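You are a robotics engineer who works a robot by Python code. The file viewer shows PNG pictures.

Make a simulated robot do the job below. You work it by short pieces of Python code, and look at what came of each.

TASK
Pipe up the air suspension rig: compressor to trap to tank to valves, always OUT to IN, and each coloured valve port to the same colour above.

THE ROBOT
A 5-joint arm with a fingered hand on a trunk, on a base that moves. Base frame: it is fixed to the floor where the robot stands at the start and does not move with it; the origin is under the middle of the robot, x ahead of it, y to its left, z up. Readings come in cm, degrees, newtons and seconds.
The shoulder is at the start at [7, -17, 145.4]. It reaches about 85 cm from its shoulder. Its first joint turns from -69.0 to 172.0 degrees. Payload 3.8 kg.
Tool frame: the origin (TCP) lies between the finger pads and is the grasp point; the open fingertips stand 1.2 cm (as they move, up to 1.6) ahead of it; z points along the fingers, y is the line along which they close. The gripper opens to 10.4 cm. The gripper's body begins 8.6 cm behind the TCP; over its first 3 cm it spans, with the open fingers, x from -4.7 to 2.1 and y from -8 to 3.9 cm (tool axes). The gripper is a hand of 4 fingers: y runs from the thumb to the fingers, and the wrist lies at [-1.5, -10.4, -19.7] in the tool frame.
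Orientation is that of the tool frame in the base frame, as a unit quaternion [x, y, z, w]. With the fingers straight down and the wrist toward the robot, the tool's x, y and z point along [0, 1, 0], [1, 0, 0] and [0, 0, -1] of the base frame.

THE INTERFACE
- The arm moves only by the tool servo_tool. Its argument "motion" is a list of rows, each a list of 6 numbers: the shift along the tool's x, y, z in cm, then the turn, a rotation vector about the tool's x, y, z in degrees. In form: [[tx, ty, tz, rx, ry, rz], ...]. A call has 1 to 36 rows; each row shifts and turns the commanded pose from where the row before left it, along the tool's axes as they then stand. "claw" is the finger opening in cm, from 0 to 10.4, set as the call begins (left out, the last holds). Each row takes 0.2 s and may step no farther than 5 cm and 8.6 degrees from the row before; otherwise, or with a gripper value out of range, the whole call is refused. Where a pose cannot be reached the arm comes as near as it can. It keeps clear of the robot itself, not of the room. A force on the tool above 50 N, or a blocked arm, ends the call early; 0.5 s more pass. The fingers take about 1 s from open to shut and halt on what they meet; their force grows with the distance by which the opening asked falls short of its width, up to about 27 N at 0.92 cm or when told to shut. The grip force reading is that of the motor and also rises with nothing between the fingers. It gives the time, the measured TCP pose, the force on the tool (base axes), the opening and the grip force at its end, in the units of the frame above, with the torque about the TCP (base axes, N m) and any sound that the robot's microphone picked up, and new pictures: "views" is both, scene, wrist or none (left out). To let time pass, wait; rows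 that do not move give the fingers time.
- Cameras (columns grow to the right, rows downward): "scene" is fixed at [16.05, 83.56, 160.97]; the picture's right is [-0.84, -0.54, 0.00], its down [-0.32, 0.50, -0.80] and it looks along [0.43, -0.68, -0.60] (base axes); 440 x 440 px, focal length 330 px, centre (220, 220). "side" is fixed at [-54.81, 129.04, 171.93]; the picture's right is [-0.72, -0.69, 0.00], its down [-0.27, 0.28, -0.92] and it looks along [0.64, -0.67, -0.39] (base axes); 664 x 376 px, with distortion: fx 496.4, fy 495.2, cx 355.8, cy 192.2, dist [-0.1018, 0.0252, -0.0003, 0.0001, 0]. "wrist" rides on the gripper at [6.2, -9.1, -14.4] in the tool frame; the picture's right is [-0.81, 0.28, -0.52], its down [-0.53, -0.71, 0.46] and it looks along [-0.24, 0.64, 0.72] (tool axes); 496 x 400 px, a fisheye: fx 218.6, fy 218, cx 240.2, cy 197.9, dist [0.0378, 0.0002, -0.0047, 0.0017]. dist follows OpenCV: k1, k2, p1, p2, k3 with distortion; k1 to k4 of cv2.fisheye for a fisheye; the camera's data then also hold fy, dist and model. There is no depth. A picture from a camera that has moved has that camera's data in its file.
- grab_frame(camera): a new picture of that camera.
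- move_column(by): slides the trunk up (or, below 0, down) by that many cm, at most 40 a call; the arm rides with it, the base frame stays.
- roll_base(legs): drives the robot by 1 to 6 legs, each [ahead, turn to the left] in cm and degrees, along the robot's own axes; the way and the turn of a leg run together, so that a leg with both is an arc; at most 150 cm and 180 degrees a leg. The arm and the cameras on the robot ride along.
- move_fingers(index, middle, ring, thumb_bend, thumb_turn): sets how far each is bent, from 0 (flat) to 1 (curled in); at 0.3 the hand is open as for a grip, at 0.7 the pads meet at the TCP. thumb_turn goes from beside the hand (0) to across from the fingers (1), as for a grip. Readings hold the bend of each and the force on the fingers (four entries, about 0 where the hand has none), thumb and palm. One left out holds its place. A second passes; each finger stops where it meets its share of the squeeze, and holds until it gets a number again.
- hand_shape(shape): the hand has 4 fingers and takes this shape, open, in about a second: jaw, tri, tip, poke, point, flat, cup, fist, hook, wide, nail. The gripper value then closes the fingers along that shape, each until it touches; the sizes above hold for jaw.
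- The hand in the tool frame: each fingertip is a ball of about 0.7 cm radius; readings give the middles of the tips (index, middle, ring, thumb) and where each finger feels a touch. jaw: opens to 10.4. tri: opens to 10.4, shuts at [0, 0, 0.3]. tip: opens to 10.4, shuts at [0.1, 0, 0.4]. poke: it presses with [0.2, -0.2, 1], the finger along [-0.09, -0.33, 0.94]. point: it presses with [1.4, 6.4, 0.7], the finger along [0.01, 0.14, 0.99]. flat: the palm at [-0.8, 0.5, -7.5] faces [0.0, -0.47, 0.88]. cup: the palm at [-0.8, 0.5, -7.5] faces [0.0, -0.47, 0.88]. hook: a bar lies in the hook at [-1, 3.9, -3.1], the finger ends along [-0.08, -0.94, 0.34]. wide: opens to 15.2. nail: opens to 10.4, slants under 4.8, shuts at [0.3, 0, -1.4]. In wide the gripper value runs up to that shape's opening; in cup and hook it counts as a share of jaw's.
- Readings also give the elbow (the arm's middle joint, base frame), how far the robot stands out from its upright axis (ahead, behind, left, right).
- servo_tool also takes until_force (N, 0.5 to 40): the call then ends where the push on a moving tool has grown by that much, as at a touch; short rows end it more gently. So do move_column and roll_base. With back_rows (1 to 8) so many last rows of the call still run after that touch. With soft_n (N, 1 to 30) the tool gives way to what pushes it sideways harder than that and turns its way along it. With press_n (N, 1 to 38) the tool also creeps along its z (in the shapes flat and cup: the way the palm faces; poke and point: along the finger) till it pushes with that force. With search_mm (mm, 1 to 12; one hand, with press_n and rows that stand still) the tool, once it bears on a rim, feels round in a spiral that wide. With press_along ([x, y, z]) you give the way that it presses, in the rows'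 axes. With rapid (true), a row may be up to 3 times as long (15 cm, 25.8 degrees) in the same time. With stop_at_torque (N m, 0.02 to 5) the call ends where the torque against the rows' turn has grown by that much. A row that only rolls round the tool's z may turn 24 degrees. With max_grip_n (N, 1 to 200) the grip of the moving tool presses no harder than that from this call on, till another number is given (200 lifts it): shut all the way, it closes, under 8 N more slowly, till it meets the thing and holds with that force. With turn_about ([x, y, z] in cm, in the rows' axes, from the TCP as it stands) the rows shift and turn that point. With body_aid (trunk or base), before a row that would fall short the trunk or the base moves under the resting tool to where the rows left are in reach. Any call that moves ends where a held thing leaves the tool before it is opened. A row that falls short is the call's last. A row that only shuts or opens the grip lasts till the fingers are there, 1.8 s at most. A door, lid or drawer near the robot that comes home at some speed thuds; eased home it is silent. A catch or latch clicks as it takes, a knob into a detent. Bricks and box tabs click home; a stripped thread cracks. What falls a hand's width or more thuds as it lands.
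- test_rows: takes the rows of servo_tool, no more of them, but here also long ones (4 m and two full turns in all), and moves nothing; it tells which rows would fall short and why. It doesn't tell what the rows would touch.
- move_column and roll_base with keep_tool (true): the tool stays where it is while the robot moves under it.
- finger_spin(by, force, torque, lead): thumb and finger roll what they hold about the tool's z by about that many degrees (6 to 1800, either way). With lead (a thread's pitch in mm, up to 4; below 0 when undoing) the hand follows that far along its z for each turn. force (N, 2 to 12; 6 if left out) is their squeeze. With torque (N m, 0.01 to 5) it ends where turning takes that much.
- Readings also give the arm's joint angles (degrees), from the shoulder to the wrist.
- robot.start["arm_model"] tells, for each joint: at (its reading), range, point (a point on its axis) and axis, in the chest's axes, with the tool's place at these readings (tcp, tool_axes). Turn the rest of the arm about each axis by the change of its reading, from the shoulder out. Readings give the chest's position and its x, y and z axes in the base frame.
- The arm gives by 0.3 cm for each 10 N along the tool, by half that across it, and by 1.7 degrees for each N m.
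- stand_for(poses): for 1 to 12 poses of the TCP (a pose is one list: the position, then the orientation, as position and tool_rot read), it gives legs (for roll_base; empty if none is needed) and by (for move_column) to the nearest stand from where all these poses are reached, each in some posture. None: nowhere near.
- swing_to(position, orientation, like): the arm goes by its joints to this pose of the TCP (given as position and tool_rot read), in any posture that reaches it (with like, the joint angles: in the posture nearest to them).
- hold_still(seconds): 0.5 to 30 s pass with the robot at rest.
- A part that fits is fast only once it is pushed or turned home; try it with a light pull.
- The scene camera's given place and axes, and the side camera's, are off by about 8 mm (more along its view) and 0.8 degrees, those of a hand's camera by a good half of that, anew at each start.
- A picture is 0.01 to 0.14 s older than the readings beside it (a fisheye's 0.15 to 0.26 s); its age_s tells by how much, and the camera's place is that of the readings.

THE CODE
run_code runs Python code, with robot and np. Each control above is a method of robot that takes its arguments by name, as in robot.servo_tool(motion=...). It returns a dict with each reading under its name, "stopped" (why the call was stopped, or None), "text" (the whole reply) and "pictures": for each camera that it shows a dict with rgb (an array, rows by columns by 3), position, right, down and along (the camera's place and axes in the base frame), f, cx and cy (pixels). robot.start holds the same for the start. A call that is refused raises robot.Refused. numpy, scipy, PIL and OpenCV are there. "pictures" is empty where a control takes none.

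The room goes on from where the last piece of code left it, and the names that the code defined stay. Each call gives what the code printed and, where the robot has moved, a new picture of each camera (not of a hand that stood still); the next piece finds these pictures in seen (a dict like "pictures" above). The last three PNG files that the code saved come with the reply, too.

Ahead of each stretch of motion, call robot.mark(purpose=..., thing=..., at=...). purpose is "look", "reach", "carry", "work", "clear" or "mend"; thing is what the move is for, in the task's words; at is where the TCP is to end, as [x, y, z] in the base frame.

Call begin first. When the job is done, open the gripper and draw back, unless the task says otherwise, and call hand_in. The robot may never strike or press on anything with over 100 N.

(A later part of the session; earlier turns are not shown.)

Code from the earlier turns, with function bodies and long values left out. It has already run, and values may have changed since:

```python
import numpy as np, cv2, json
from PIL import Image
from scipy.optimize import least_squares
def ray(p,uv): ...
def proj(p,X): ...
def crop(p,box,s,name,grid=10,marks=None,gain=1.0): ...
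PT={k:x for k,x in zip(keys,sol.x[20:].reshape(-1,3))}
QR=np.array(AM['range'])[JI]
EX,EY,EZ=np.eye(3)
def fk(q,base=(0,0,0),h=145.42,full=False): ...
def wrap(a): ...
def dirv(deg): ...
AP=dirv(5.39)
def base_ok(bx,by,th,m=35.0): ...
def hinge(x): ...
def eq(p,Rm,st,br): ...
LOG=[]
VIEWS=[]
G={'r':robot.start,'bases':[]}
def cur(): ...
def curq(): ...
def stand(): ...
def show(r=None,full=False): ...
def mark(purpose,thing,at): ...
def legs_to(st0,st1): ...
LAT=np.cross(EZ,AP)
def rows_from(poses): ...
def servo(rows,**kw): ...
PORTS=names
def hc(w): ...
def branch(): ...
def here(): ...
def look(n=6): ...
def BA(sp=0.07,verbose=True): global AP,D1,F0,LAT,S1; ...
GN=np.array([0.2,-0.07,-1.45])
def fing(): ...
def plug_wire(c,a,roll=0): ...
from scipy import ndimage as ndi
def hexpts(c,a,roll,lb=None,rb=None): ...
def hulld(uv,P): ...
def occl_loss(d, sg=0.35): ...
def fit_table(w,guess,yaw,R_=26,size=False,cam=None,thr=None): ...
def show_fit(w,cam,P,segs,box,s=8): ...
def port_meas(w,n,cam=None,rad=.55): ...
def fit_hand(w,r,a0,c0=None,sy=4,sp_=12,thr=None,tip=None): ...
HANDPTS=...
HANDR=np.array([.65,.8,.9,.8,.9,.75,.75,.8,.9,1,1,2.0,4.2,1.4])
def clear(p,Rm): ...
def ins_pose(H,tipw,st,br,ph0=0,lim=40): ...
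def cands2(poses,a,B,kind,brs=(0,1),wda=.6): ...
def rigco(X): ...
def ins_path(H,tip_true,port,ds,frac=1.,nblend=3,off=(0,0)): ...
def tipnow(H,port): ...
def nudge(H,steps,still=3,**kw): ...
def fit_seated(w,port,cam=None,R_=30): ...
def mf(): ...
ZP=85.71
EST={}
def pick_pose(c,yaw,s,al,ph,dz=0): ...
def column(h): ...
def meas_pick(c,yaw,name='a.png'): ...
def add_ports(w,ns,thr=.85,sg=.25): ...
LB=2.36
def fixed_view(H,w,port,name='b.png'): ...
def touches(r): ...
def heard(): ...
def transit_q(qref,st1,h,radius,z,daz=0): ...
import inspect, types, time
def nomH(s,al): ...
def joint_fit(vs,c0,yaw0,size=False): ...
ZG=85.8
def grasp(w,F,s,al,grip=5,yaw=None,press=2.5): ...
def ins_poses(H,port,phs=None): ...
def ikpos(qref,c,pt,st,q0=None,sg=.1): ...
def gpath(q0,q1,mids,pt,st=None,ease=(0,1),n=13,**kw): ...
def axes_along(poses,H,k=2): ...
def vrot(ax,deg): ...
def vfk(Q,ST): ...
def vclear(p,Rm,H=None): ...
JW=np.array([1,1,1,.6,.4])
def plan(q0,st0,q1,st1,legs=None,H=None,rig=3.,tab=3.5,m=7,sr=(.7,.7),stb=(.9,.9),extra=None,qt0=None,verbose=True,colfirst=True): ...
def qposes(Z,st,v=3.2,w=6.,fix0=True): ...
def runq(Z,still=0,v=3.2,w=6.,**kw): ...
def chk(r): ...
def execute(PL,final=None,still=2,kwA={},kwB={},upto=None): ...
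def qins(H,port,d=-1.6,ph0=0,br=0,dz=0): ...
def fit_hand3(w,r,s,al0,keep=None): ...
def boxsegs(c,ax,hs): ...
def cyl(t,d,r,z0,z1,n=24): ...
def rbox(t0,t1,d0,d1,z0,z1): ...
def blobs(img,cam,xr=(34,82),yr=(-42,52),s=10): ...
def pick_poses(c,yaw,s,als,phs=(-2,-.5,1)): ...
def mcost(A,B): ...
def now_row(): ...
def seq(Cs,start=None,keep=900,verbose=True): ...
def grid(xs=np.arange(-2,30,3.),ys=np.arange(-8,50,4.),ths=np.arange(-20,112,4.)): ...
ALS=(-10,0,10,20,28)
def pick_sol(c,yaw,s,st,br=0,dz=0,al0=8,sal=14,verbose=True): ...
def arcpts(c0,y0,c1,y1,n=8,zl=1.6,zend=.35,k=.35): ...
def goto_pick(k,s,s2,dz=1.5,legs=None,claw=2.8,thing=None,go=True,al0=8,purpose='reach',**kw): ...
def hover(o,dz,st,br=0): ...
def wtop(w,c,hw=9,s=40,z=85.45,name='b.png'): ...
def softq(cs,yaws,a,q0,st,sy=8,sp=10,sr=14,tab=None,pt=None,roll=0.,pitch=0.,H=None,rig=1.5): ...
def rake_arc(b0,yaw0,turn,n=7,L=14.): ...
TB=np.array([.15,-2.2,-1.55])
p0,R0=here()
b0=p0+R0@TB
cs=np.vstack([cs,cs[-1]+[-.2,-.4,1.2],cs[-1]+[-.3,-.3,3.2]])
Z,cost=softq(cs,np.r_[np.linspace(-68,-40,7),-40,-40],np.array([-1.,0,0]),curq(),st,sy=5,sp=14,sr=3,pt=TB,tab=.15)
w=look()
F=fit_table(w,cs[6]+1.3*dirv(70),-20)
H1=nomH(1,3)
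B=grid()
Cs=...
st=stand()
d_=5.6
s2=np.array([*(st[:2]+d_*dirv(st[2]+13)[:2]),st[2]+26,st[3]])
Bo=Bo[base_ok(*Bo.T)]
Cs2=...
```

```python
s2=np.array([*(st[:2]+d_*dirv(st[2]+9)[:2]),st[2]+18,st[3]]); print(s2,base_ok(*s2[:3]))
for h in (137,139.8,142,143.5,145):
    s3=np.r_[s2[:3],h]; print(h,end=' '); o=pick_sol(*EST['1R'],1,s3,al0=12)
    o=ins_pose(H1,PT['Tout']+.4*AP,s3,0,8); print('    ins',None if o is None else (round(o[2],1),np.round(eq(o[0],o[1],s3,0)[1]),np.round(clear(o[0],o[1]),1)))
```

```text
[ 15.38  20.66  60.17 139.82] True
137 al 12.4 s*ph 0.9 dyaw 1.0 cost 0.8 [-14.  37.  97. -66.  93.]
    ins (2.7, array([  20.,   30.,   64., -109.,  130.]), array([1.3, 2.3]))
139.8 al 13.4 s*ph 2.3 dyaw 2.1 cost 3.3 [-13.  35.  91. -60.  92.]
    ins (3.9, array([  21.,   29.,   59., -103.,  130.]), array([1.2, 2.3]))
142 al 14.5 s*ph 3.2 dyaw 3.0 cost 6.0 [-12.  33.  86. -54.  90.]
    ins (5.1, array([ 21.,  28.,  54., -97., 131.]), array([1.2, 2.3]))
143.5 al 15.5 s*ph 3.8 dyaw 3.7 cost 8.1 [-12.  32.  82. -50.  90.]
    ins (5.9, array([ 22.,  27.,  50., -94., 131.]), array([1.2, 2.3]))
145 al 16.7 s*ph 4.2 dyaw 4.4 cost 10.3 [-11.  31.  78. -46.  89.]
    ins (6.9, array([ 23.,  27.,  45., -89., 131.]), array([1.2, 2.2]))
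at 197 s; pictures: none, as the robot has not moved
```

```python
s2=np.array([*(st[:2]+d_*dirv(st[2]+12)[:2]),st[2]+24,st[3]])
PL=goto_pick('1R',1,s2,legs=[[5.64,24.]],thing='free end of the tank IN hose',al0=12,verbose=False)
w,F=meas_pick(*EST['1R'])
```

```text
al 7.3 s*ph 0.2 dyaw 0.2 cost 0.2 [-18.  40.  91. -66.  98.]
rows 10 clear [7.8  3.26] every row is in reach
al 7.1 s*ph 0.2 dyaw 0.2 cost 0.2 [-18.  40.  92. -67.  99.]
rows 13 clear [0.96 1.29] every row is in reach
t 203.5 stop None p [74.25 32.13 85.76] F [0.1, -0.1, 0.6] T [0.05, -0.04, 0.0] w 2.87 gf 0.1 q [-19.1  41.   95.1 -69.  100. ] st [ 15.33  21.01  66.24 139.87] fkerr [ 0.03  0.09 -0.07] [-0.01  0.08 -0.04]
   > mean force: [0.33, 0.05, 0.04]
   > joints allow a turn about the tool's z of: [10.0, -40.0]
ff [0.1, 0.1, 0.1, 0.1, 0.0, 0.1] tips [[0.17, 2.11, -1.41], [-0.92, -0.44, -4.72], [-2.41, -0.7, -5.55], [0.1, -2.21, -1.55]] bend [0.71, 0.93, 0.95, 0.5, 1.0]
plug [74.47 32.31 85.71] moved [ 0.16 -0.15  0.  ] yaw 73.3 inl 0.72
at 204 s; pictures: scene, wrist, side, a.png
```

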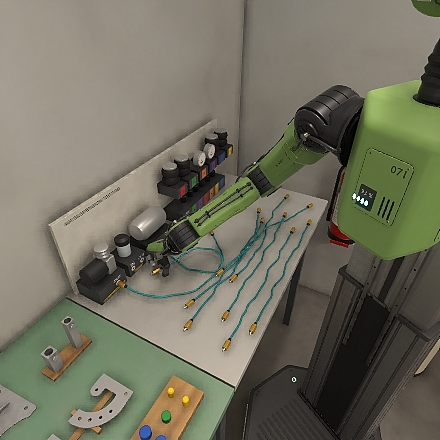

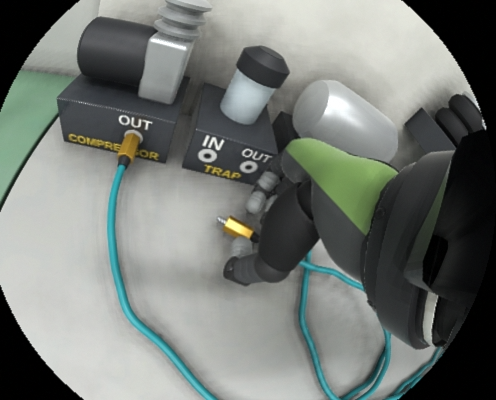

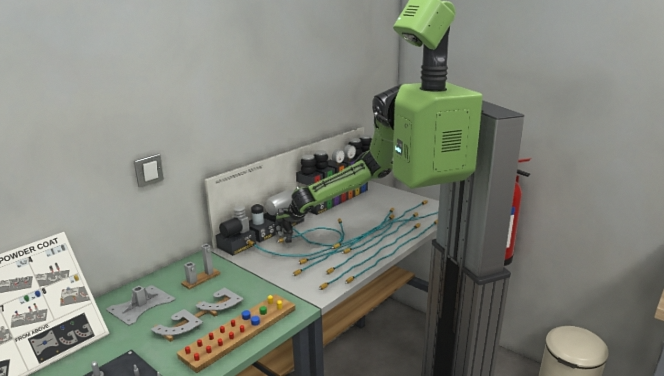

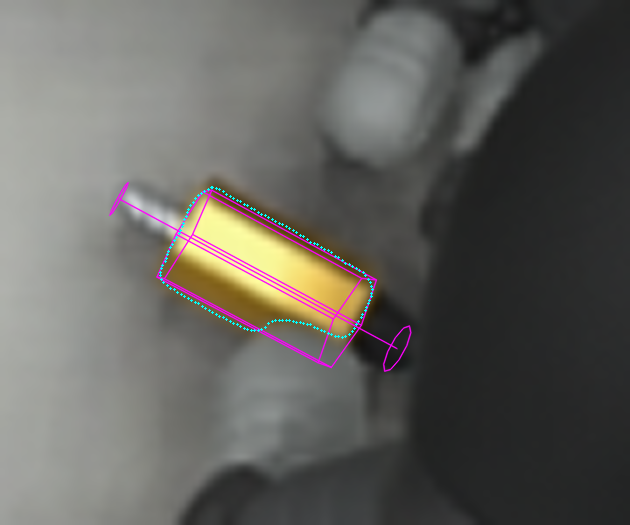

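```python
GB=.55
def grasp(w,F,s,grip=10,yaw=None,press=2.5,al0=6):
    p0,R0=here(); st=stand(); br=branch(); c0=p0+R0@GN; off=c0-(w['tp']+w['tR']@GN); off[2]=0
    yaw=F['yaw'] if yaw is None else yaw
    o=pick_sol(F['c']+off,yaw,s,st,br,dz=0.,al0=al0); R1=o['R']; tg=o['p']+R1@GN; print('shift',tg-c0)
    q0=eq(p0,R0,st,br)[1]; n=5 if c0[2]-tg[2]>.9 else 3; us=np.linspace(0,1,n+1)[1:]; us=.35*us+.65*np.sin(us*np.pi/2); poses=[(p0,R0)]
    for u in us:
        v=min(1,u*1.6); c_=c0+(tg-c0)*np.array([v,v,u]); q=ikpos(q0+min(1,u*1.25)*(o['q']-q0),c_,GN,st,sg=.01); poses.append(fk(q,st[:3],st[3]))
    servo(rows_from(poses)); dn=[float(x) for x in R1.T@(-EZ)]
    servo([[0]*6]*1,press_n=press,press_along=dn); print('down',G['r']['force'],touches(G['r']),cur()[0])
    servo([[0]*6]*2,claw=0,max_grip_n=grip,press_n=press,press_along=dn); show(); fing()
    return dirv(o['yaw'])
def liftq(zs=(.3,.9,1.7,2.4,2.8),still=2,d=(0,0),**kw):
    p0,R0=here(); st=stand(); q0=eq(p0,R0,st,branch())[1]; o=dict(p=p0,R=R0,q=q0); poses=[(p0,R0)]
    for z in zs:
        o2=dict(o,p=p0+np.r_[d,0]*(z/zs[-1])**2); poses.append(fk(hover(o2,z,st),st[:3],st[3]))
    return servo(rows_from(poses)+[[0]*6]*still,**kw)
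def hand_look(s=1,al=3,name='a.png',gain=1.,box=(205,196,275,250),sc=9):
    w=look(8); H=fit_hand3(w,G['r'],s,al); wb=dict(w); wb['rgb']=np.clip(w['rgb']*gain,0,255).astype(np.uint8)
    if name: Image.fromarray(show_fit(wb,H['cam'],H['P'],H['segs'],box,sc)).save(name)
    print('in hand: al %.1f yaw %.1f'%(H['al'],H['yaw']),'c',H['c'],'tip',H['tip'],'cost %.0f'%H['cost']); return w,H
mark('reach','free end of the tank IN hose',np.r_[F['c'][:2],84.4])
a=grasp(w,F,1)
mark('carry','tank IN hose end to trap OUT',cur()[0]+[-1,0,2.8])
liftq(d=(-1,0),claw=0,max_grip_n=200); show(); fing()
w,H=hand_look()
```

```text
al 4.8 s*ph 0.2 dyaw 0.2 cost 0.2 [-16.  39.  91. -70.  97.]
shift [ 0.14 -0.33 -1.46]
down [0.2, 0.2, -0.3] [None, None, None, None] [74.25 31.59 84.27]
t 207.5 stop None p [74.36 31.57 84.17] F [-0.9, 0.2, 2.7] T [0.0, -0.03, -0.02] w 0.85 gf 10.1 q [-16.5  39.   91.  -69.7  97.6] st [ 15.31  21.02  66.24 139.88] fkerr [ 0.   -0.04 -0.13] [ 0.12 -0.1   0.02]
   > mean force: [-0.39, -0.56, 3.02]
   > touch: [[0.36, 0.69, -1.3], -, -, [0.11, -0.74, -1.47]]
   > joints allow a turn about the tool's z of: [20.0, -20.0]
ff [12.1, 0.1, 0.0, 0.0, 9.8, 0.0] tips [[0.37, 0.99, -1.34], [-0.93, -0.29, -5.7], [-2.46, -0.58, -6.41], [0.25, -1.31, -1.56]] bend [0.75, 0.99, 1.0, 0.5, 1.0]
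t 209.0 stop None p [73.4  31.68 86.97] F [0.3, 0.5, -0.6] T [-0.02, -0.02, 0.03] w 0.6 gf 26.7 q [-19.2  41.2  98.6 -75.4 100.1] st [ 15.31  21.03  66.24 139.87] fkerr [ 0.05  0.02 -0.09] [-0.06  0.01  0.  ]
   > mean force: [0.09, -0.09, -0.64]
   > touch: [[0.45, 0.46, -1.42], -, -, [0.16, -0.81, -1.61]]
   > joints allow a turn about the tool's z of: [20.0, -30.0]
ff [25.5, 0.0, 0.2, 0.0, 25.4, 0.0] tips [[0.42, 0.89, -1.36], [-0.91, -0.31, -5.83], [-2.47, -0.33, -6.59], [0.24, -1.15, -1.62]] bend [0.75, 1.0, 1.0, 0.5, 1.0]
in hand: al 11.6 yaw -3.1 c [ 0.54  0.07 -1.35] tip [ 2.59 -0.04 -0.93] cost 24
at 209 s; pictures: scene, wrist, side, a.png
```

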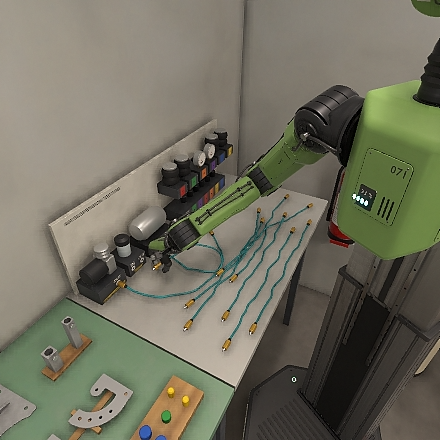

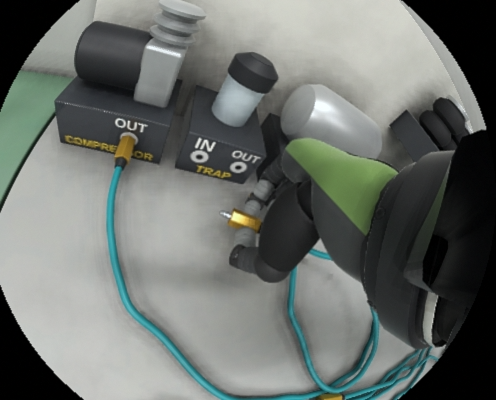

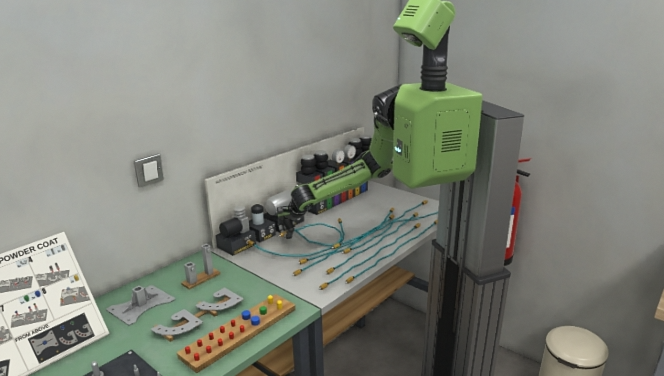

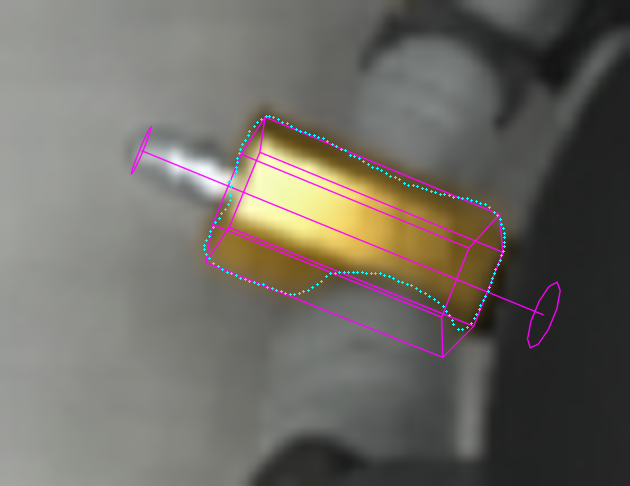

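```python
def touch_mid(n=4):
    T=[]
    for r in LOG[::-1][:n]:
        t=touches(r)
        if t[0] is None or t[3] is None or abs(r['grasp_force']-G['r']['grasp_force'])>6: break
        T.append((np.array(t[0])+np.array(t[3]))/2)
    tp=np.array(G['r']['fingertips']); m=np.mean(T,0) if T else (tp[0]+tp[3])/2+[0,0,.3]
    return np.array([.5*m[0]+.5*.3,.6*m[1]+.4*(tp[0,1]+tp[3,1])/2,m[2]])
def nipple_px(w,H):
    """centre line of the nipple in the picture, from its left/right symmetry"""
    cam=H['cam']; P=lambda d: proj(cam,w['tp']+w['tR']@(H['c']+H['a']*(LB/2+d))); u0,u1=P(.25),P(.75); e=(u1-u0)/np.linalg.norm(u1-u0); n=np.array([-e[1],e[0]])
    g=np.arange(-7,7.01,.125); pts=np.array([u0+(u1-u0)*t for t in np.linspace(0,1,9)]); im=w['rgb'].astype(np.float32).mean(2)
    prof=np.mean([ndi.map_coordinates(im,[(p_+g[:,None]*n)[:,1],(p_+g[:,None]*n)[:,0]],order=3) for p_ in pts],0)
    return g,prof
def fit_hand3(w,r,s,al0,**kw):
    a0=np.array([s*np.cos(np.radians(al0)),-.05*s,np.sin(np.radians(al0))]); H=fit_hand(w,r,a0,c0=touch_mid(),sy=2.2,**kw); return H
w,H=hand_look(); print(touch_mid(),H['x'],H['sd'])
add_ports(w,['Tin','Tout'],thr=.8); add_ports(VIEWS[-3][0],['Tin','Tout'],thr=.8); v=[v for v,r_ in VIEWS if abs(r_['time_s']-191)<.6][0]; add_ports(v,['Kout','Vin','Vgreen','Vpurple','Ured','Ugreen','Uorange']); v=[v for v,r_ in VIEWS if abs(r_['time_s']-196.8)<.6][0]; add_ports(v,['Tin','Tout','Vgreen','Vpurple','Vred','Vorange'],thr=.8); print()
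P0={k:PT[k].copy() for k in PORTS}; BA(); print({k:np.round(rigco(PT[k])-rigco(P0[k]),2).tolist() for k in ('Tin','Tout','Kout','Vin','Vblue')})
```

```text
in hand: al 13.0 yaw -2.0 c [ 0.62 -0.06 -1.54] tip [ 2.66 -0.14 -1.07] cost 16
[ 0.3  -0.16 -1.52] [  0.32   0.11  -0.1    0.8    9.97 -26.68] [0.03 0.06 0.08 1.06 1.4  4.38]
+ Tin 0.95 [ 0.1  -0.12]; + Tout 0.95 [ 0.12 -0.12]; + Tin 0.95 [-0.    0.13]; + Tout 0.95 [-0.   0.1]; + Kout 0.95 [ 0.07 -0.07]; + Vin 0.95 [ 0.05 -0.1 ]; + Vgreen 0.97 [ 0.12 -0.1 ]; + Vpurple 0.97 [ 0.17 -0.1 ]; + Ured 0.99 [ 0.15 -0.02]; + Ugreen 0.98 [ 0.15 -0.02]; + Uorange 0.96 [ 0.22 -0.02]; + Tin 0.95 [0.02 0.03]; + Tout 0.95 [0.02 0.  ]; + Vgreen 0.97 [ 0.05 -0.02]; + Vpurple 0.97 [ 0.07 -0.02]; + Vred 0.96 [ 0.12 -0.02]; + Vorange 0.95 [ 0.15 -0.05]; 
rms 0.43 eW [ 0.02  0.43 -1.05 -0.05 -0.03  0.08] sd [0.06 0.05 0.06 0.08 0.07 0.04] 
rig [ 4.99 -1.08 -1.1  87.57 99.96 85.68] sd [0.07 0.06 0.06 0.05 0.05 0.05] 
t [  2.02  -5.37 -12.74 -20.1  -27.5  -34.92  -0.17  -4.73  -9.34 -13.94 -18.54 -23.11 -27.71  38.34  31.45  27.25  20.41  13.12] dv rms [0.04 0.05 0.05]
{'Tin': [-0.02, -0.02, 0.01], 'Tout': [-0.03, -0.02, 0.01], 'Kout': [-0.02, -0.03, 0.01], 'Vin': [0.04, -0.04, 0.01], 'Vblue': [-0.02, -0.06, 0.01]}
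at 209 s; pictures: a.png
```

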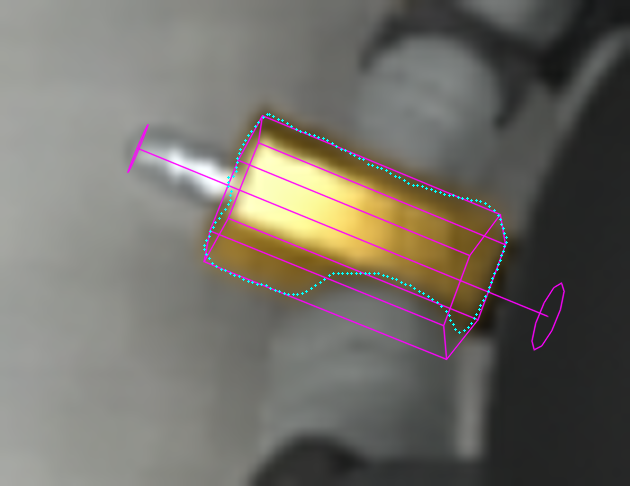

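```python
def own(ths=None):
    st=stand(); ths=np.r_[st[2]+np.arange(-60,61,2.)] if ths is None else ths; B=np.array([(st[0],st[1],t) for t in ths]); return B[base_ok(*B.T,m=33)|(np.abs(B[:,2]-st[2])<.01)]
def carry(H,port,s2,ph0,d=-1.5,legs=None,go=True,thing=None,**kw):
    st=stand(); s2=np.array(s2,float)
    if abs(s2[3]-st[3])<.3: s2[3]=st[3]
    if legs is None: legs=None if (np.hypot(*(s2[:2]-st[:2]))<.5 and abs(s2[2]-st[2])<.8) else legs_to(st,s2)
    if not legs: s2[:3]=st[:3]
    fin=qins(H,port,d,ph0); PL=plan(curq(),st,fin(s2),s2,legs,H,**kw)
    print('along the way in:',[(d_,None if o is None else (round(o[2]),np.round(clear(o[0],o[1]),1).tolist())) for d_ in(-3,0,.9) for o in [ins_pose(H,PT[port]+d_*AP,s2,0,ph0)]])
    if go: mark('carry',thing or 'hose end to '+port,fk(fin(s2),s2[:3],s2[3])[0]); execute(PL,fin)
    return PL
port='Tout'
o=seq([cands2(ins_poses(H,port),AP,own(),'ins',brs=(0,),wda=2.2)])
PL=carry(H,port,o[0][:4],o[0][5],go=False,tab=3,stb=(.9,.5))
```

```text
total 1.8
[[ 15.3  21.   66.2 142.2  13.    2.    0.    0.4  12.8  31.4  58.6 -95.4 144.1  -0.4]]
roll 1.6
cost 11 legs None qt [ -5.  34.  84. -92. 126.]
[[ 73  32  90   3   4  69  -7 -17  40  97 -78 104]
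 [ 74  32  90   3   4  57  -5 -13  38  93 -83 112]
 [ 74  32  89   3   3  46  -4  -9  35  89 -88 119]
 [ 75  32  89   3   3  35  -3  -5  34  84 -92 126]
 [ 75  32  89   3   3  35  -3  -5  34  84 -92 126]
 [ 75  32  88   3   2  26  -2  -1  33  79 -94 131]
 [ 76  32  88   2   2  18  -2   4  32  73 -96 137]
 [ 76  32  87   1   2   9  -1   8  31  67 -98 143]]
along the way in: [(-3, (1, [3.2, 1.5])), (0, (2, [1.4, 1.6])), (0.9, (2, [0.5, 1.6]))]
at 209 s; pictures: none, as the robot has not moved
```

```python
PL=carry(H,port,o[0][:4],o[0][5],tab=3,stb=(.9,.5),verbose=False,thing='tank IN hose end to trap OUT')
w,H=hand_look(al=10,name=None)
def port_view(w,H,port,gain=1.5,name='a.png',sc=6):
    wb=dict(w); wb['rgb']=np.clip(w['rgb']*gain,0,255).astype(np.uint8); cam=hc(w)
    u=(proj(cam,PT[port])+proj(cam,w['tp']+w['tR']@H['c']))/2; box=(int(u[0])-48,int(u[1])-42,int(u[0])+40,int(u[1])+42)
    t=np.radians(np.arange(0,361,20)); ring=[[PT[n]+r*(np.cos(x)*LAT+np.sin(x)*EZ) for x in t] for r in(.27,.85) for n in PORTS if np.linalg.norm(PT[n]-PT[port])<10]
    A=crop(wb,box,sc,None,grid=10); B_=show_fit(wb,cam,H['P'],H['segs']+ring,box,sc); Image.fromarray(np.hstack([A,B_])).save(name)
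    print('tip rel port',rigco(w['tp']+w['tR']@H['tip'])-rigco(PT[port]),'axis yaw/pitch',np.degrees(np.arcsin([(w['tR']@H['a'])@LAT,(w['tR']@H['a'])[2]])),'camera',rigco(np.array(cam['position']))-rigco(PT[port]))
port_view(w,H,port); fixed_view(H,w,port)
```

```text
roll 1.6
along the way in: [(-3, (1, [3.2, 1.5])), (0, (2, [1.4, 1.6])), (0.9, (2, [0.5, 1.6]))]
roll 1.6
rows 9 clear [2.92 2.6 ] every row is in reach
roll 1.5
rows 10 clear [2.13 1.55] every row is in reach
t 214.8 stop None p [76.61 31.76 85.8 ] F [-0.6, -0.9, -0.1] T [0.02, 0.05, 0.02] w 0.6 gf 27.0 q [  9.5  30.7  64.3 -98.5 145.9] st [ 15.33  21.04  66.24 142.04] fkerr [ 0.06 -0.11 -0.11] [ 0.18 -0.04 -0.09]
   > mean force: [0.03, 0.16, -0.54]
   > touch: [[0.43, 0.48, -1.41], -, -, [0.41, -0.8, -1.53]]
   > joints allow a turn about the tool's z of: [0.0, 0.0]
ff [24.3, 0.1, 0.1, 0.1, 24.5, 0.0] tips [[0.42, 0.89, -1.36], [-0.91, -0.31, -5.83], [-2.47, -0.33, -6.59], [0.42, -1.19, -1.53]] bend [0.75, 1.0, 1.0, 0.5, 1.0]
in hand: al 13.5 yaw -0.5 c [ 0.69 -0.03 -1.5 ] tip [ 2.74 -0.05 -1.01] cost 15
tip rel port [-0.15 -1.33 -0.09] axis yaw/pitch [-1.58 -0.37] camera [ 9.44 -0.84 14.61]
at 216 s; pictures: scene, wrist, side, a.png, b.png
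```

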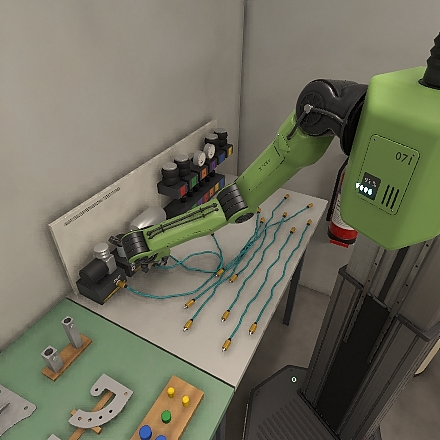

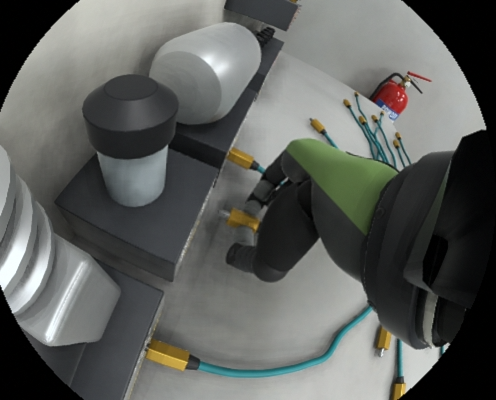

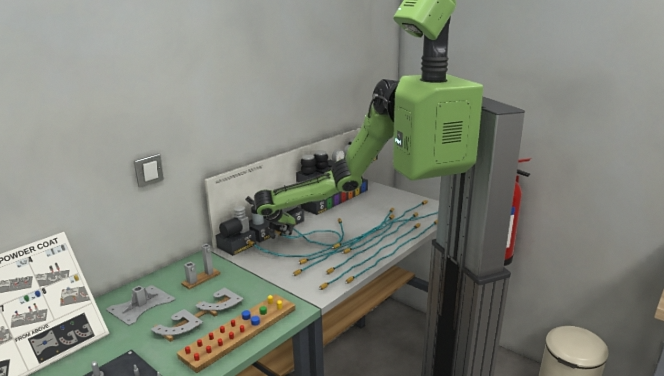

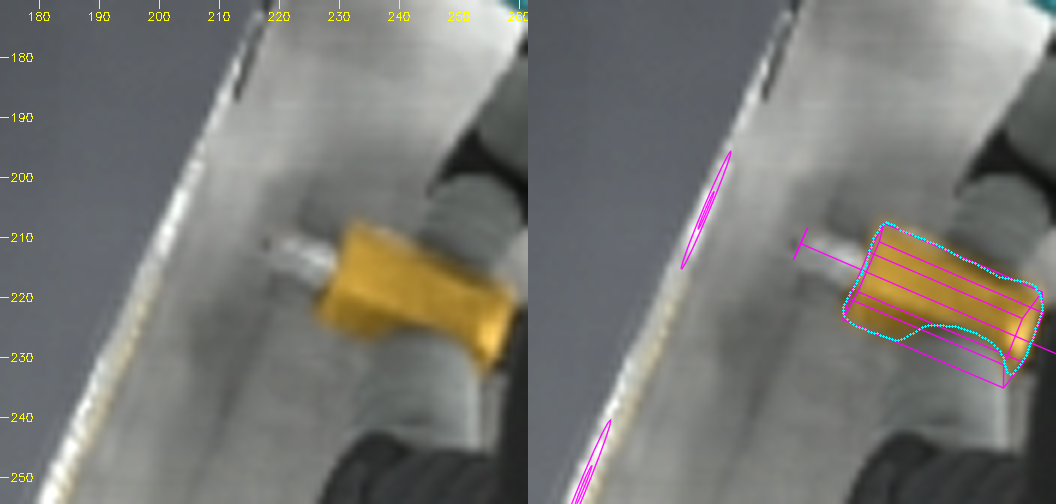

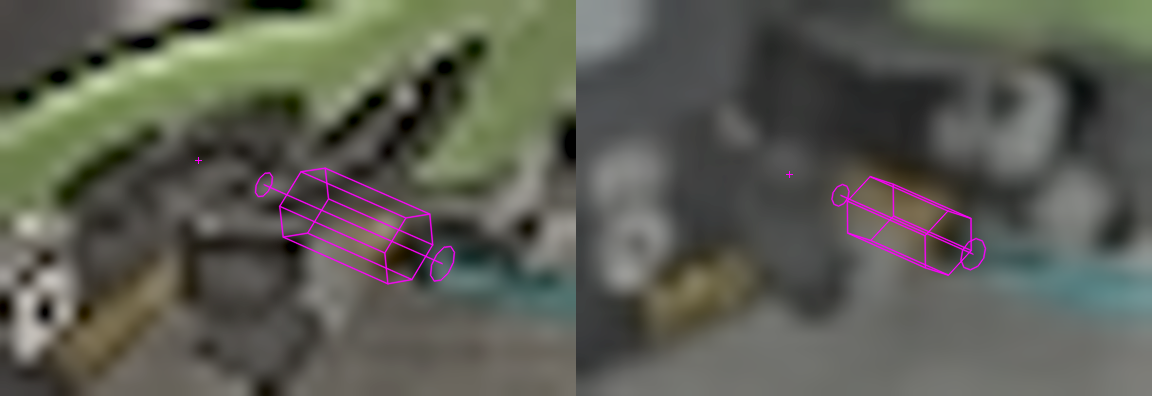

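```python
def localize(w,seated=(),holes=(),show_=None,sp=.12):
    """shift of the hand (lat,in,up) that best explains seated plugs and open ports in the picture"""
    cam0=hc(w); Ps=[]; Hs=[]
    for n in seated:
        uv=proj(cam0,PT[n]-AP*LB/2)
        if not(20<uv[0]<476 and 20<uv[1]<380): continue
        R_=int(6+500/np.linalg.norm(PT[n]-cam0['position'])); P,box=fit_seated(w,n,R_=R_)
        if len(P)>30: Ps.append((n,P,box))
    for n in holes:
        uv=proj(cam0,PT[n])
        if 8<uv[0]<488 and 8<uv[1]<392:
            uv,sc_,_,_=port_meas(w,n)
            if sc_>.85: Hs.append((n,uv))
    def cam(x): return dict(cam0,position=cam0['position']+x[0]*LAT+x[1]*AP+x[2]*EZ)
    def f(x,rob=True):
        r=[x[:3]/sp]
        for i,(n,P,_) in enumerate(Ps):
            d=hulld(proj(cam(x),hexpts(PT[n]-AP*(LB/2+x[4+2*i]),AP,x[3+2*i])),P); r+=[(occl_loss(d) if rob else np.where(d>0,1,.25)*d/.35)*np.sqrt(12/len(P)),[x[4+2*i]/.06]]
        r+=[(proj(cam(x),PT[n])-uv)/.35 for n,uv in Hs]
        return np.concatenate(r)
    best=None
    for r0_ in(-20,0,20):
        x=np.r_[0,0,0,[r0_,0]*len(Ps)].astype(float); xs=np.r_[1,1,1,[50,1]*len(Ps)]
        x=least_squares(lambda x:f(x,False),x,x_scale=xs).x; s_=least_squares(f,x,x_scale=xs)
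        if best is None or s_.cost<best.cost: best=s_
    x=best.x; sd=np.sqrt(np.diag(np.linalg.pinv(best.jac.T@best.jac)))[:3]
    print('hand shift',x[:3],'sd',sd,'from',[n for n,*_ in Ps],[n for n,_ in Hs],'cost %.1f'%best.cost)
    if show_ and Ps:
        ims=[cv2.resize(show_fit(w,cam(x),P,plug_wire(PT[n]-AP*(LB/2+x[4+2*i]),AP,x[3+2*i]),box,6),(360,360)) for i,(n,P,box) in enumerate(Ps)]; Image.fromarray(np.hstack(ims)).save(show_)
    return x[0]*LAT+x[1]*AP+x[2]*EZ
dW=localize(w,['Cout','Kin'],show_='a.png'); print(w['parts']); localize(w,['Cout']); localize(w,['Kin'])
```

```text
hand shift [0.16 0.12 0.07] sd [0.02 0.04 0.03] from ['Cout', 'Kin'] [] cost 66.9
[[ 0.   -0.09 -0.07]
 [-0.05  0.02  0.04]
 [ 0.05  0.07  0.04]]
hand shift [ 0.23  0.15 -0.41] sd [0.02 0.05 0.09] from ['Cout'] [] cost 35.7
hand shift [-0.1   0.02 -0.1 ] sd [0.08 0.06 0.08] from ['Kin'] [] cost 11.5
at 216 s; pictures: a.png
```

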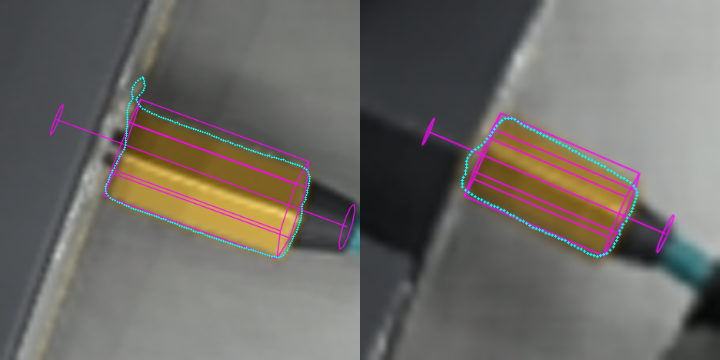

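```python
def feed(w,H,port,dW=np.zeros(3),corr=(0,0),uf=4.0,dend=.66,frac=.9):
    tt=w['tp']+w['tR']@H['tip']+dW; e=rigco(tt)-rigco(PT[port]); print('tip rel',e)
    ds=list(np.linspace(e[1],-.45,4)[1:])+[-.27]+list(np.arange(-.12,dend,.13))
    poses=ins_path(H,tt,port,ds,frac=frac,off=corr); G['shift']=G['sh'].copy(); G['dW']=tt-(lambda p,Rm:p+Rm@H['tip'])(*here()); print('clear',np.array([clear(*x) for x in poses]).min(0))
    mark('work','plug into '+port,poses[-1][0])
    servo(rows_from(poses)+[[0]*6]*2,until_force=uf,back_rows=2); state(H,port)
def state(H,port):
    r=G['r']; print('t',r['time_s'],r['stopped'],'| tip',np.round(tipnow(H,port)+np.array([G['dW']@LAT,G['dW']@AP,G['dW'][2]]),2),'F lat/in/up',np.round(mf(),1),'gf',r['grasp_force'],'w',r['grip_width'],heard(),touches(r)[0],touches(r)[3])
feed(w,H,port,.09*LAT+.12*AP+.05*EZ)
w2=look(); Image.fromarray(crop(w2,(195,185,275,250),9,None,gain=1.4)).save('a.png')
```

```text
tip rel [-0.06 -1.21 -0.04]
clear [1.23 1.47]
t 218.7 None | tip [-0.06  0.14 -0.06] F lat/in/up [-0.  -2.6 -0.8] gf 27.2 w 0.59 [] [0.37, 0.48, -1.4] [0.29, -0.78, -1.6]
at 219 s; pictures: scene, wrist, side, a.png
```

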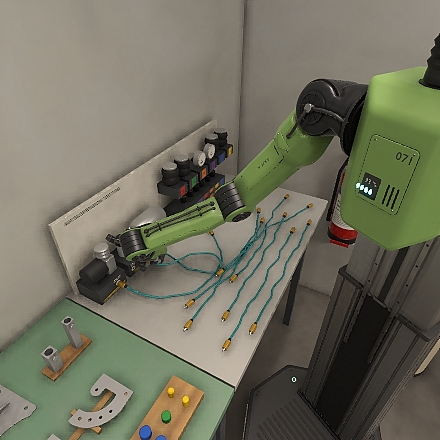

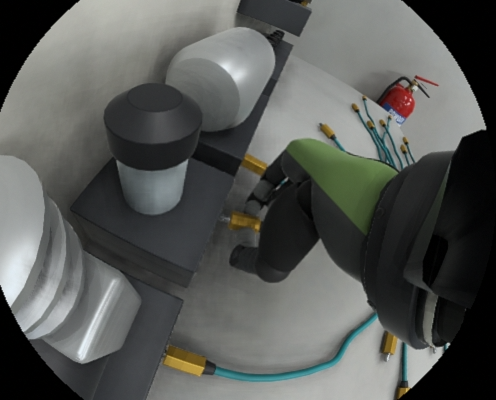

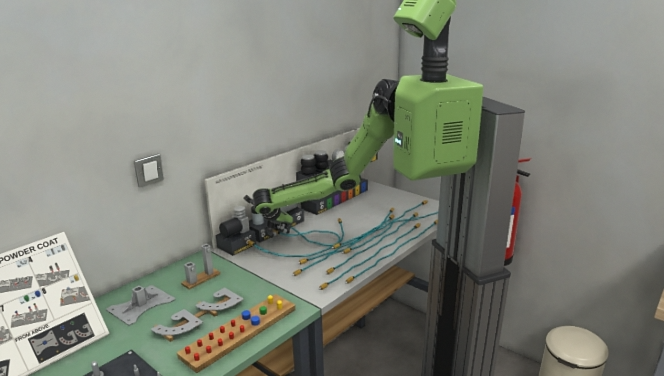

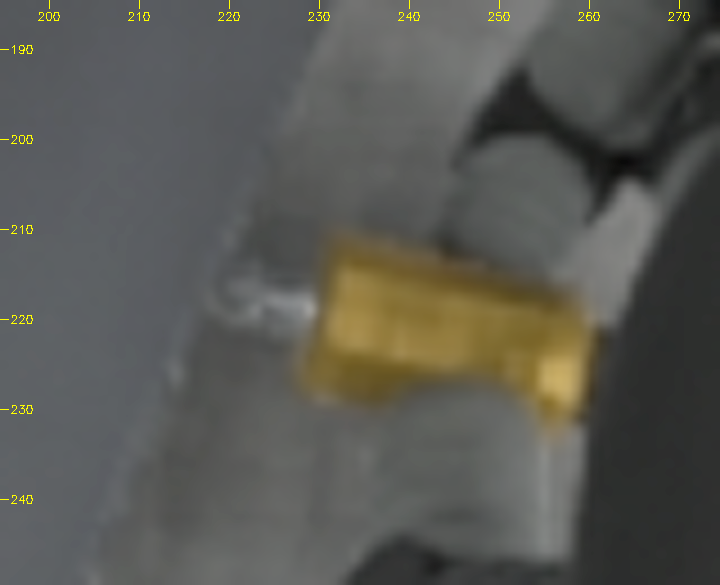

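```python
Hold=H; w,H=hand_look(al=22); print(H['x'],H['sd']); dW=localize(w,['Cout','Kin'])
print('tip rel',rigco(w['tp']+w['tR']@H['tip'])-rigco(PT[port]),'axis yaw/pitch',np.degrees(np.arcsin([(w['tR']@H['a'])@LAT,(w['tR']@H['a'])[2]])))
fing(); fixed_view(H,w,port)
for r in LOG[-3:]: print(r['time_s'],r['force'],r['wrist_torque'],r['position'],[l for l in r['text'].split('\n') if 'row' in l or 'touch' in l])
```

```text
in hand: al 21.2 yaw -4.9 c [ 0.57 -0.15 -1.58] tip [ 2.52 -0.33 -0.82] cost 17
[ 0.2   0.02 -0.17 -2.05 -0.78 28.33] [ 0.01  0.06  0.08  0.92  1.14 15.85]
hand shift [0.09 0.21 0.13] sd [0.01 0.04 0.02] from ['Cout', 'Kin'] [] cost 11.0
tip rel [ 0.12 -0.17 -0.31] axis yaw/pitch [ 4.42 -7.75]
ff [24.9, 0.1, 0.0, 0.0, 25.3, 0.0] tips [[0.42, 0.89, -1.36], [-0.91, -0.31, -5.83], [-2.47, -0.33, -6.59], [0.1, -1.21, -1.59]] bend [0.75, 1.0, 1.0, 0.5, 1.0]
212.4 [0.0, 0.6, -1.8] [0.04, 0.0, 0.05] [74.52, 31.78, 86.8] ['touch: [[0.39, 0.47, -1.39], -, -, [0.22, -0.81, -1.65]]']
214.8 [-0.6, -0.9, -0.1] [0.02, 0.05, 0.02] [76.61, 31.76, 85.8] ['touch: [[0.43, 0.48, -1.41], -, -, [0.41, -0.8, -1.53]]']
218.7 [-3.5, 0.3, -0.4] [0.0, -0.05, 0.06] [77.92, 31.88, 85.8] ['touch: [[0.37, 0.48, -1.4], -, -, [0.29, -0.78, -1.6]]', 'a touch in row 11; it went on from row 12']
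at 219 s; pictures: a.png, b.png
```

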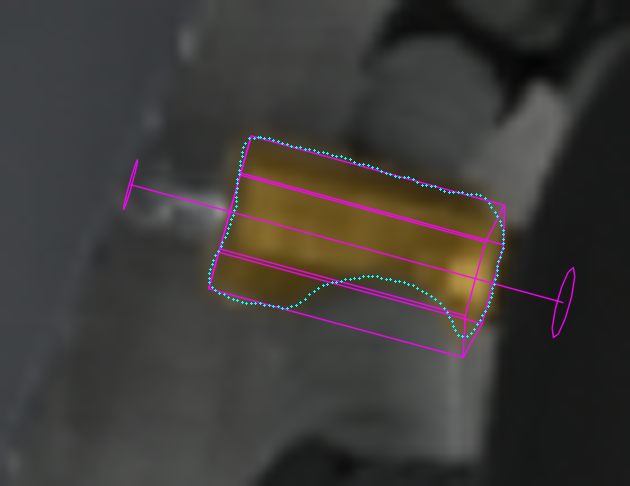

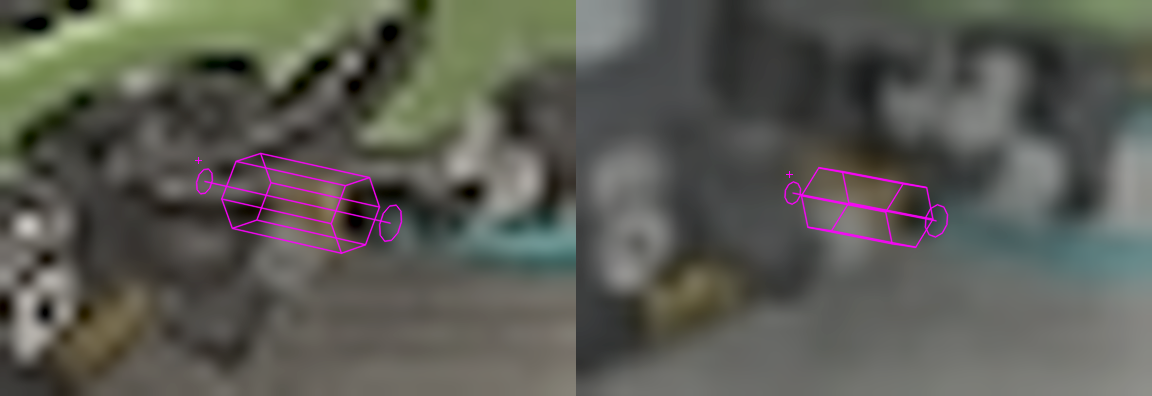

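```python
mark('mend','plug into Tout',cur()[0]-.5*AP)
nudge(Hold,[(0,-.2,0),(0,-.45,0),(0,-.55,0)],still=2); state(Hold,port); fing()
w=look(16)
def zoom(v,box=(210,202,266,240),s=12,g=.7):
    vb=dict(v); vb['rgb']=np.clip(255*(v['rgb']/255.)**g,0,255).astype(np.uint8); return crop(vb,box,s,None,grid=10)
vs=[[v for v,r_ in VIEWS if abs(r_['time_s']-t)<.3][-1] for t in(203.5,209,214.8)]+[w]
ims=[zoom(v) for v in vs]; Image.fromarray(np.vstack([np.hstack(ims[:2]),np.hstack(ims[2:])])).save('a.png')
```

```text
t 220.1 None | tip [ 0.02 -0.27  0.15] F lat/in/up [-0.5  0.  -0.5] gf 27.4 w 0.59 [] [0.26, 0.48, -1.37] [0.27, -0.76, -1.51]
ff [25.1, 0.0, 0.0, 0.0, 24.5, 0.0] tips [[0.42, 0.89, -1.36], [-0.91, -0.31, -5.83], [-2.47, -0.33, -6.59], [0.12, -1.18, -1.65]] bend [0.75, 1.0, 1.0, 0.5, 1.0]
at 220 s; pictures: scene, wrist, side, a.png
```

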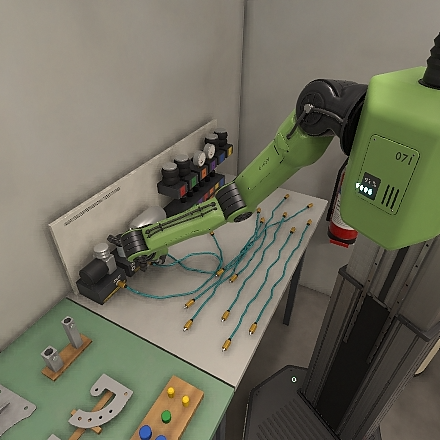

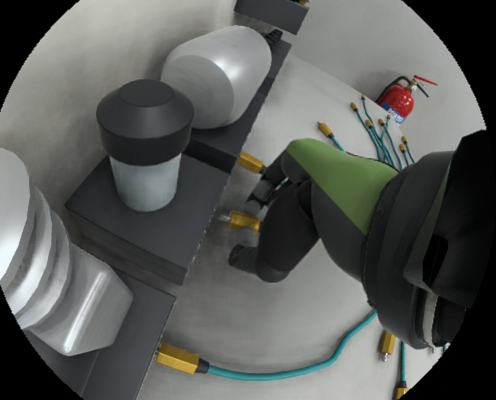

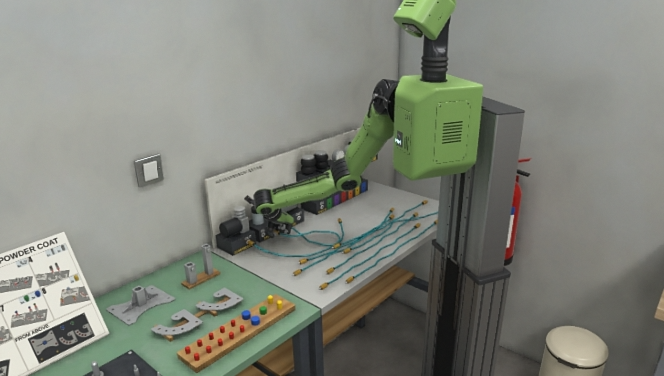

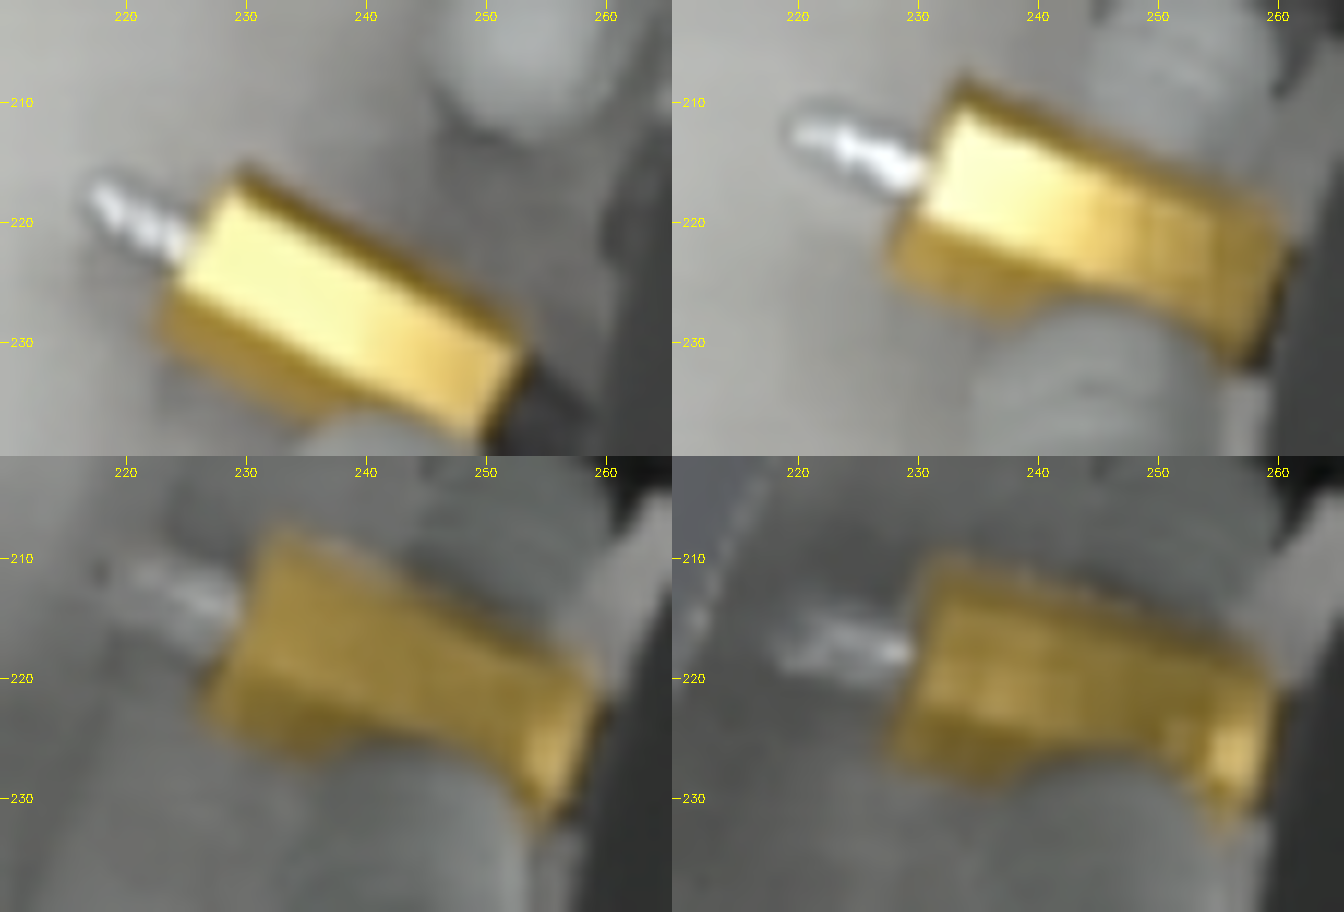

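```python
DIM=dict(LB=2.36,RB=.71,LN=.92,RN=.23,sig=.75)
def cast(o,D,c,a,roll,dim):
    """face ids hit by rays D from o: 0..5 sides, 6 front, 7 back, 8 nipple, -1 none; along coordinate; across coordinate of the nipple"""
    e1=np.cross(EY,a); e1/=np.linalg.norm(e1); e2=np.cross(a,e1); t=np.radians(roll+np.arange(6)*60)
    N=np.vstack([np.outer(np.cos(t),e1)+np.outer(np.sin(t),e2),a,-a]); h=np.r_[[dim['RB']*.866]*6,dim['LB']/2,dim['LB']/2]
    dn=D@N.T; tt=(h-(o-c)@N.T)/np.where(np.abs(dn)<1e-9,1e-9,dn); tin=np.where(dn<0,tt,-1e9); k=tin.argmax(1); t0=tin.max(1); hit=t0<np.where(dn>0,tt,1e9).min(1)
    fid=np.where(hit,k,-1); t0=np.where(hit,t0,1e9)
    oc=o-c; da=D@a; Dp=D-np.outer(da,a); op=oc-a*(oc@a); A=(Dp**2).sum(1); tc=-(Dp@op)/A; nn=np.cross(a,oc); nn/=np.linalg.norm(nn); sx=((oc+D*tc[:,None])@nn)/dim['RN']
    tn=tc-dim['RN']*np.sqrt(np.clip(1-sx**2,0,1)/A); an=oc@a+tn*da; ac=oc@a+tc*da; L1_=dim['LB']/2+dim['LN']-dim['RN']
    nip=(np.abs(sx)<1)&(an>dim['LB']/2)&((ac<L1_)|(((ac-L1_)/dim['RN'])**2*A+sx**2<1))&(tn<t0)
    fid=np.where(nip,8,fid); al=np.where(nip,an,oc@a+np.where(hit,t0,0)*da); return fid,al,sx
class PF:
    def __init__(s,w,c0,a0,thumb=None,S=5,rear=True):
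        cam=hc(w); s.w=w; s.S=S; tp,tR=w['tp'],w['tR']; P=lambda x:proj(cam,tp+tR@x); s.P=P
        pts=np.array([P(c0+a0*d+y*EY) for d in(-1.3,2.35) for y in(-1,1)]); lo=np.floor(pts.min(0)).astype(int)-4; hi=np.ceil(pts.max(0)).astype(int)+4; s.box=(*lo,*hi)
        s.im=w['rgb'][lo[1]:hi[1],lo[0]:hi[0]].astype(float); s.sh=s.im.shape[:2]
        u=(np.arange(s.sh[1]*S)+.5)/S-.5+lo[0]; v=(np.arange(s.sh[0]*S)+.5)/S-.5+lo[1]; U,V=np.meshgrid(u,v)
        gu,gv=np.meshgrid(np.linspace(u[0],u[-1],7),np.linspace(v[0],v[-1],7)); Dg=np.array([ray(cam,(x,y)) for x,y in zip(gu.ravel(),gv.ravel())]); Dg=Dg.reshape(49,-1)[:,-3:]@tR
        bas=lambda x,y:(lambda x,y:np.stack([x*0+1,x,y,x*x,x*y,y*y,x**3,x*x*y,x*y*y,y**3],1))((x.ravel()-u.mean())/20,(y.ravel()-v.mean())/20)
        s.D=bas(U,V)@np.linalg.lstsq(bas(gu,gv),Dg,rcond=None)[0]; s.D/=np.linalg.norm(s.D,axis=1)[:,None]; s.o=tR.T@(cam['position']-tp)
        uu,vv=np.meshgrid(np.arange(lo[0],hi[0]),np.arange(lo[1],hi[1])); u0,u1=P(c0),P(c0+a0); sc_=np.linalg.norm(u1-u0); e=(u1-u0)/sc_; A=((uu-u0[0])*e[0]+(vv-u0[1])*e[1])/sc_; C=((uu-u0[0])*e[1]-(vv-u0[1])*e[0])/sc_
        m=(np.abs(C)<1.05)&(A>(-1.5 if rear else -.8))&(A<2.45)&(uu<259+(240-vv)*.08)
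        if thumb is not None: m&=np.hypot(uu-thumb[0],np.minimum(vv-thumb[1],0))>thumb[2]
        s.mc=m; s.ml=m&(A>.55)&(np.abs(C)<np.where(A>1.55,.55,1.0)); s.bg=np.stack([A*0+1,A,C,A*C,C*C],-1)
        s.ch=s.im[...,0]-s.im[...,2]; s.lu=s.im.mean(2)
    def model(s,c,a,roll,dim):
        fid,al,sx=cast(s.o,s.D,c,a,roll,dim); Bs=[]
        for k in range(7):
            m=(fid==k).astype(np.float32)
            if m.sum()>0: Bs+=[m] if k==6 else [m,m*al,m*al*al]
        m=(fid==8).astype(np.float32); Bs+=[m,m*sx,m*sx*sx,m*(al-1.6)]; Bs.append((fid<0).astype(np.float32))
        X=np.stack(Bs,-1).astype(np.float32).reshape(s.sh[0],s.S,s.sh[1],s.S,-1).mean((1,3)); X=ndi.gaussian_filter(X,(dim['sig'],dim['sig'],0))
        return np.concatenate([X[...,:-1],X[...,-1:]*s.bg],-1)
    def res(s,c,a,roll,dim,pic=False):
        X=s.model(c,a,roll,dim); out=[]; ims=[]
        for y,m in((s.ch,s.mc),(s.lu,s.ml)):
            A=X[m]; k=np.linalg.solve(A.T@A+2e-3*np.eye(A.shape[1]),A.T@y[m]); out.append(A@k-y[m]); ims+=[np.where(m,y,0),np.where(m,X@k,0)]
        return ims if pic else np.concatenate(out)
def a_of(al,yw): a=np.array([np.cos(np.radians(al)),np.tan(np.radians(yw)),np.sin(np.radians(al))]); return a/np.linalg.norm(a)
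def gn(f,x,steps,it=8):
    x=np.array(x,float); r=f(x); lam=1e-3
    for i in range(it):
        J=np.array([(f(x+d)-f(x-d))/2 for d in np.diag(steps)]).T; Hs=J.T@J
        for k in range(5):
            dx=-np.linalg.solve(Hs+lam*np.diag(np.diag(Hs))+1e-9*np.eye(len(x)),J.T@r); r2=f(x+dx*steps)
            if r2@r2<r@r: x=x+dx*steps; gain=r@r-r2@r2; r=r2; lam/=3; break
            lam*=8
        else: break
        if gain<2e-3*(r@r): break
    return x,r@r,np.sqrt(np.diag(np.linalg.pinv(Hs)))*steps
v=vs[0]; Ft=fit_table(v,*EST['1R']); c0=v['tR'].T@(Ft['c']-v['tp']); a0=v['tR'].T@dirv(Ft['yaw']); print('known',c0,np.degrees(np.arctan2(a0[2],a0[0])),np.degrees(np.arcsin(a0[1])))
pf=PF(v,c0,a0,thumb=(241.5,246,12.5)); dn=v['tR'].T@EZ; t0=time.time()
for r0_ in (0,20,40):
    f=lambda x: np.r_[pf.res(x[:3],a_of(x[3],x[4]),x[5],DIM)/25,(x[:3]-c0)@dn/.05]
    x,cst,sd=gn(f,np.r_[c0,7,-1,r0_],np.array([.02,.02,.02,1,1,2])); print(np.round(x,2),round(cst),np.round(sd,2))
print(time.time()-t0)
ims=pf.res(x[:3],a_of(x[3],x[4]),x[5],DIM,True); Image.fromarray(cv2.resize(np.clip(np.vstack([np.hstack(ims[:2])*1.5,np.hstack(ims[2:])]),0,255).astype(np.uint8),None,fx=9,fy=9,interpolation=cv2.INTER_NEAREST)).save('a.png')
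```

```text
known [0.26 0.15 0.15] 7.306589918055947 1.6455928788210976
[  0.28   0.21   0.15  12.08   4.12 -23.26] 86 [0.02 0.03 0.04 1.69 1.2  1.03]
[ 0.28  0.21  0.15 12.87  4.61 37.09] 86 [0.02 0.03 0.04 0.75 0.76 1.02]
[ 0.28  0.21  0.15 11.32  3.85 36.68] 86 [0.02 0.03 0.04 1.7  1.26 1.03]
9.210072040557861
at 220 s; pictures: a.png
```

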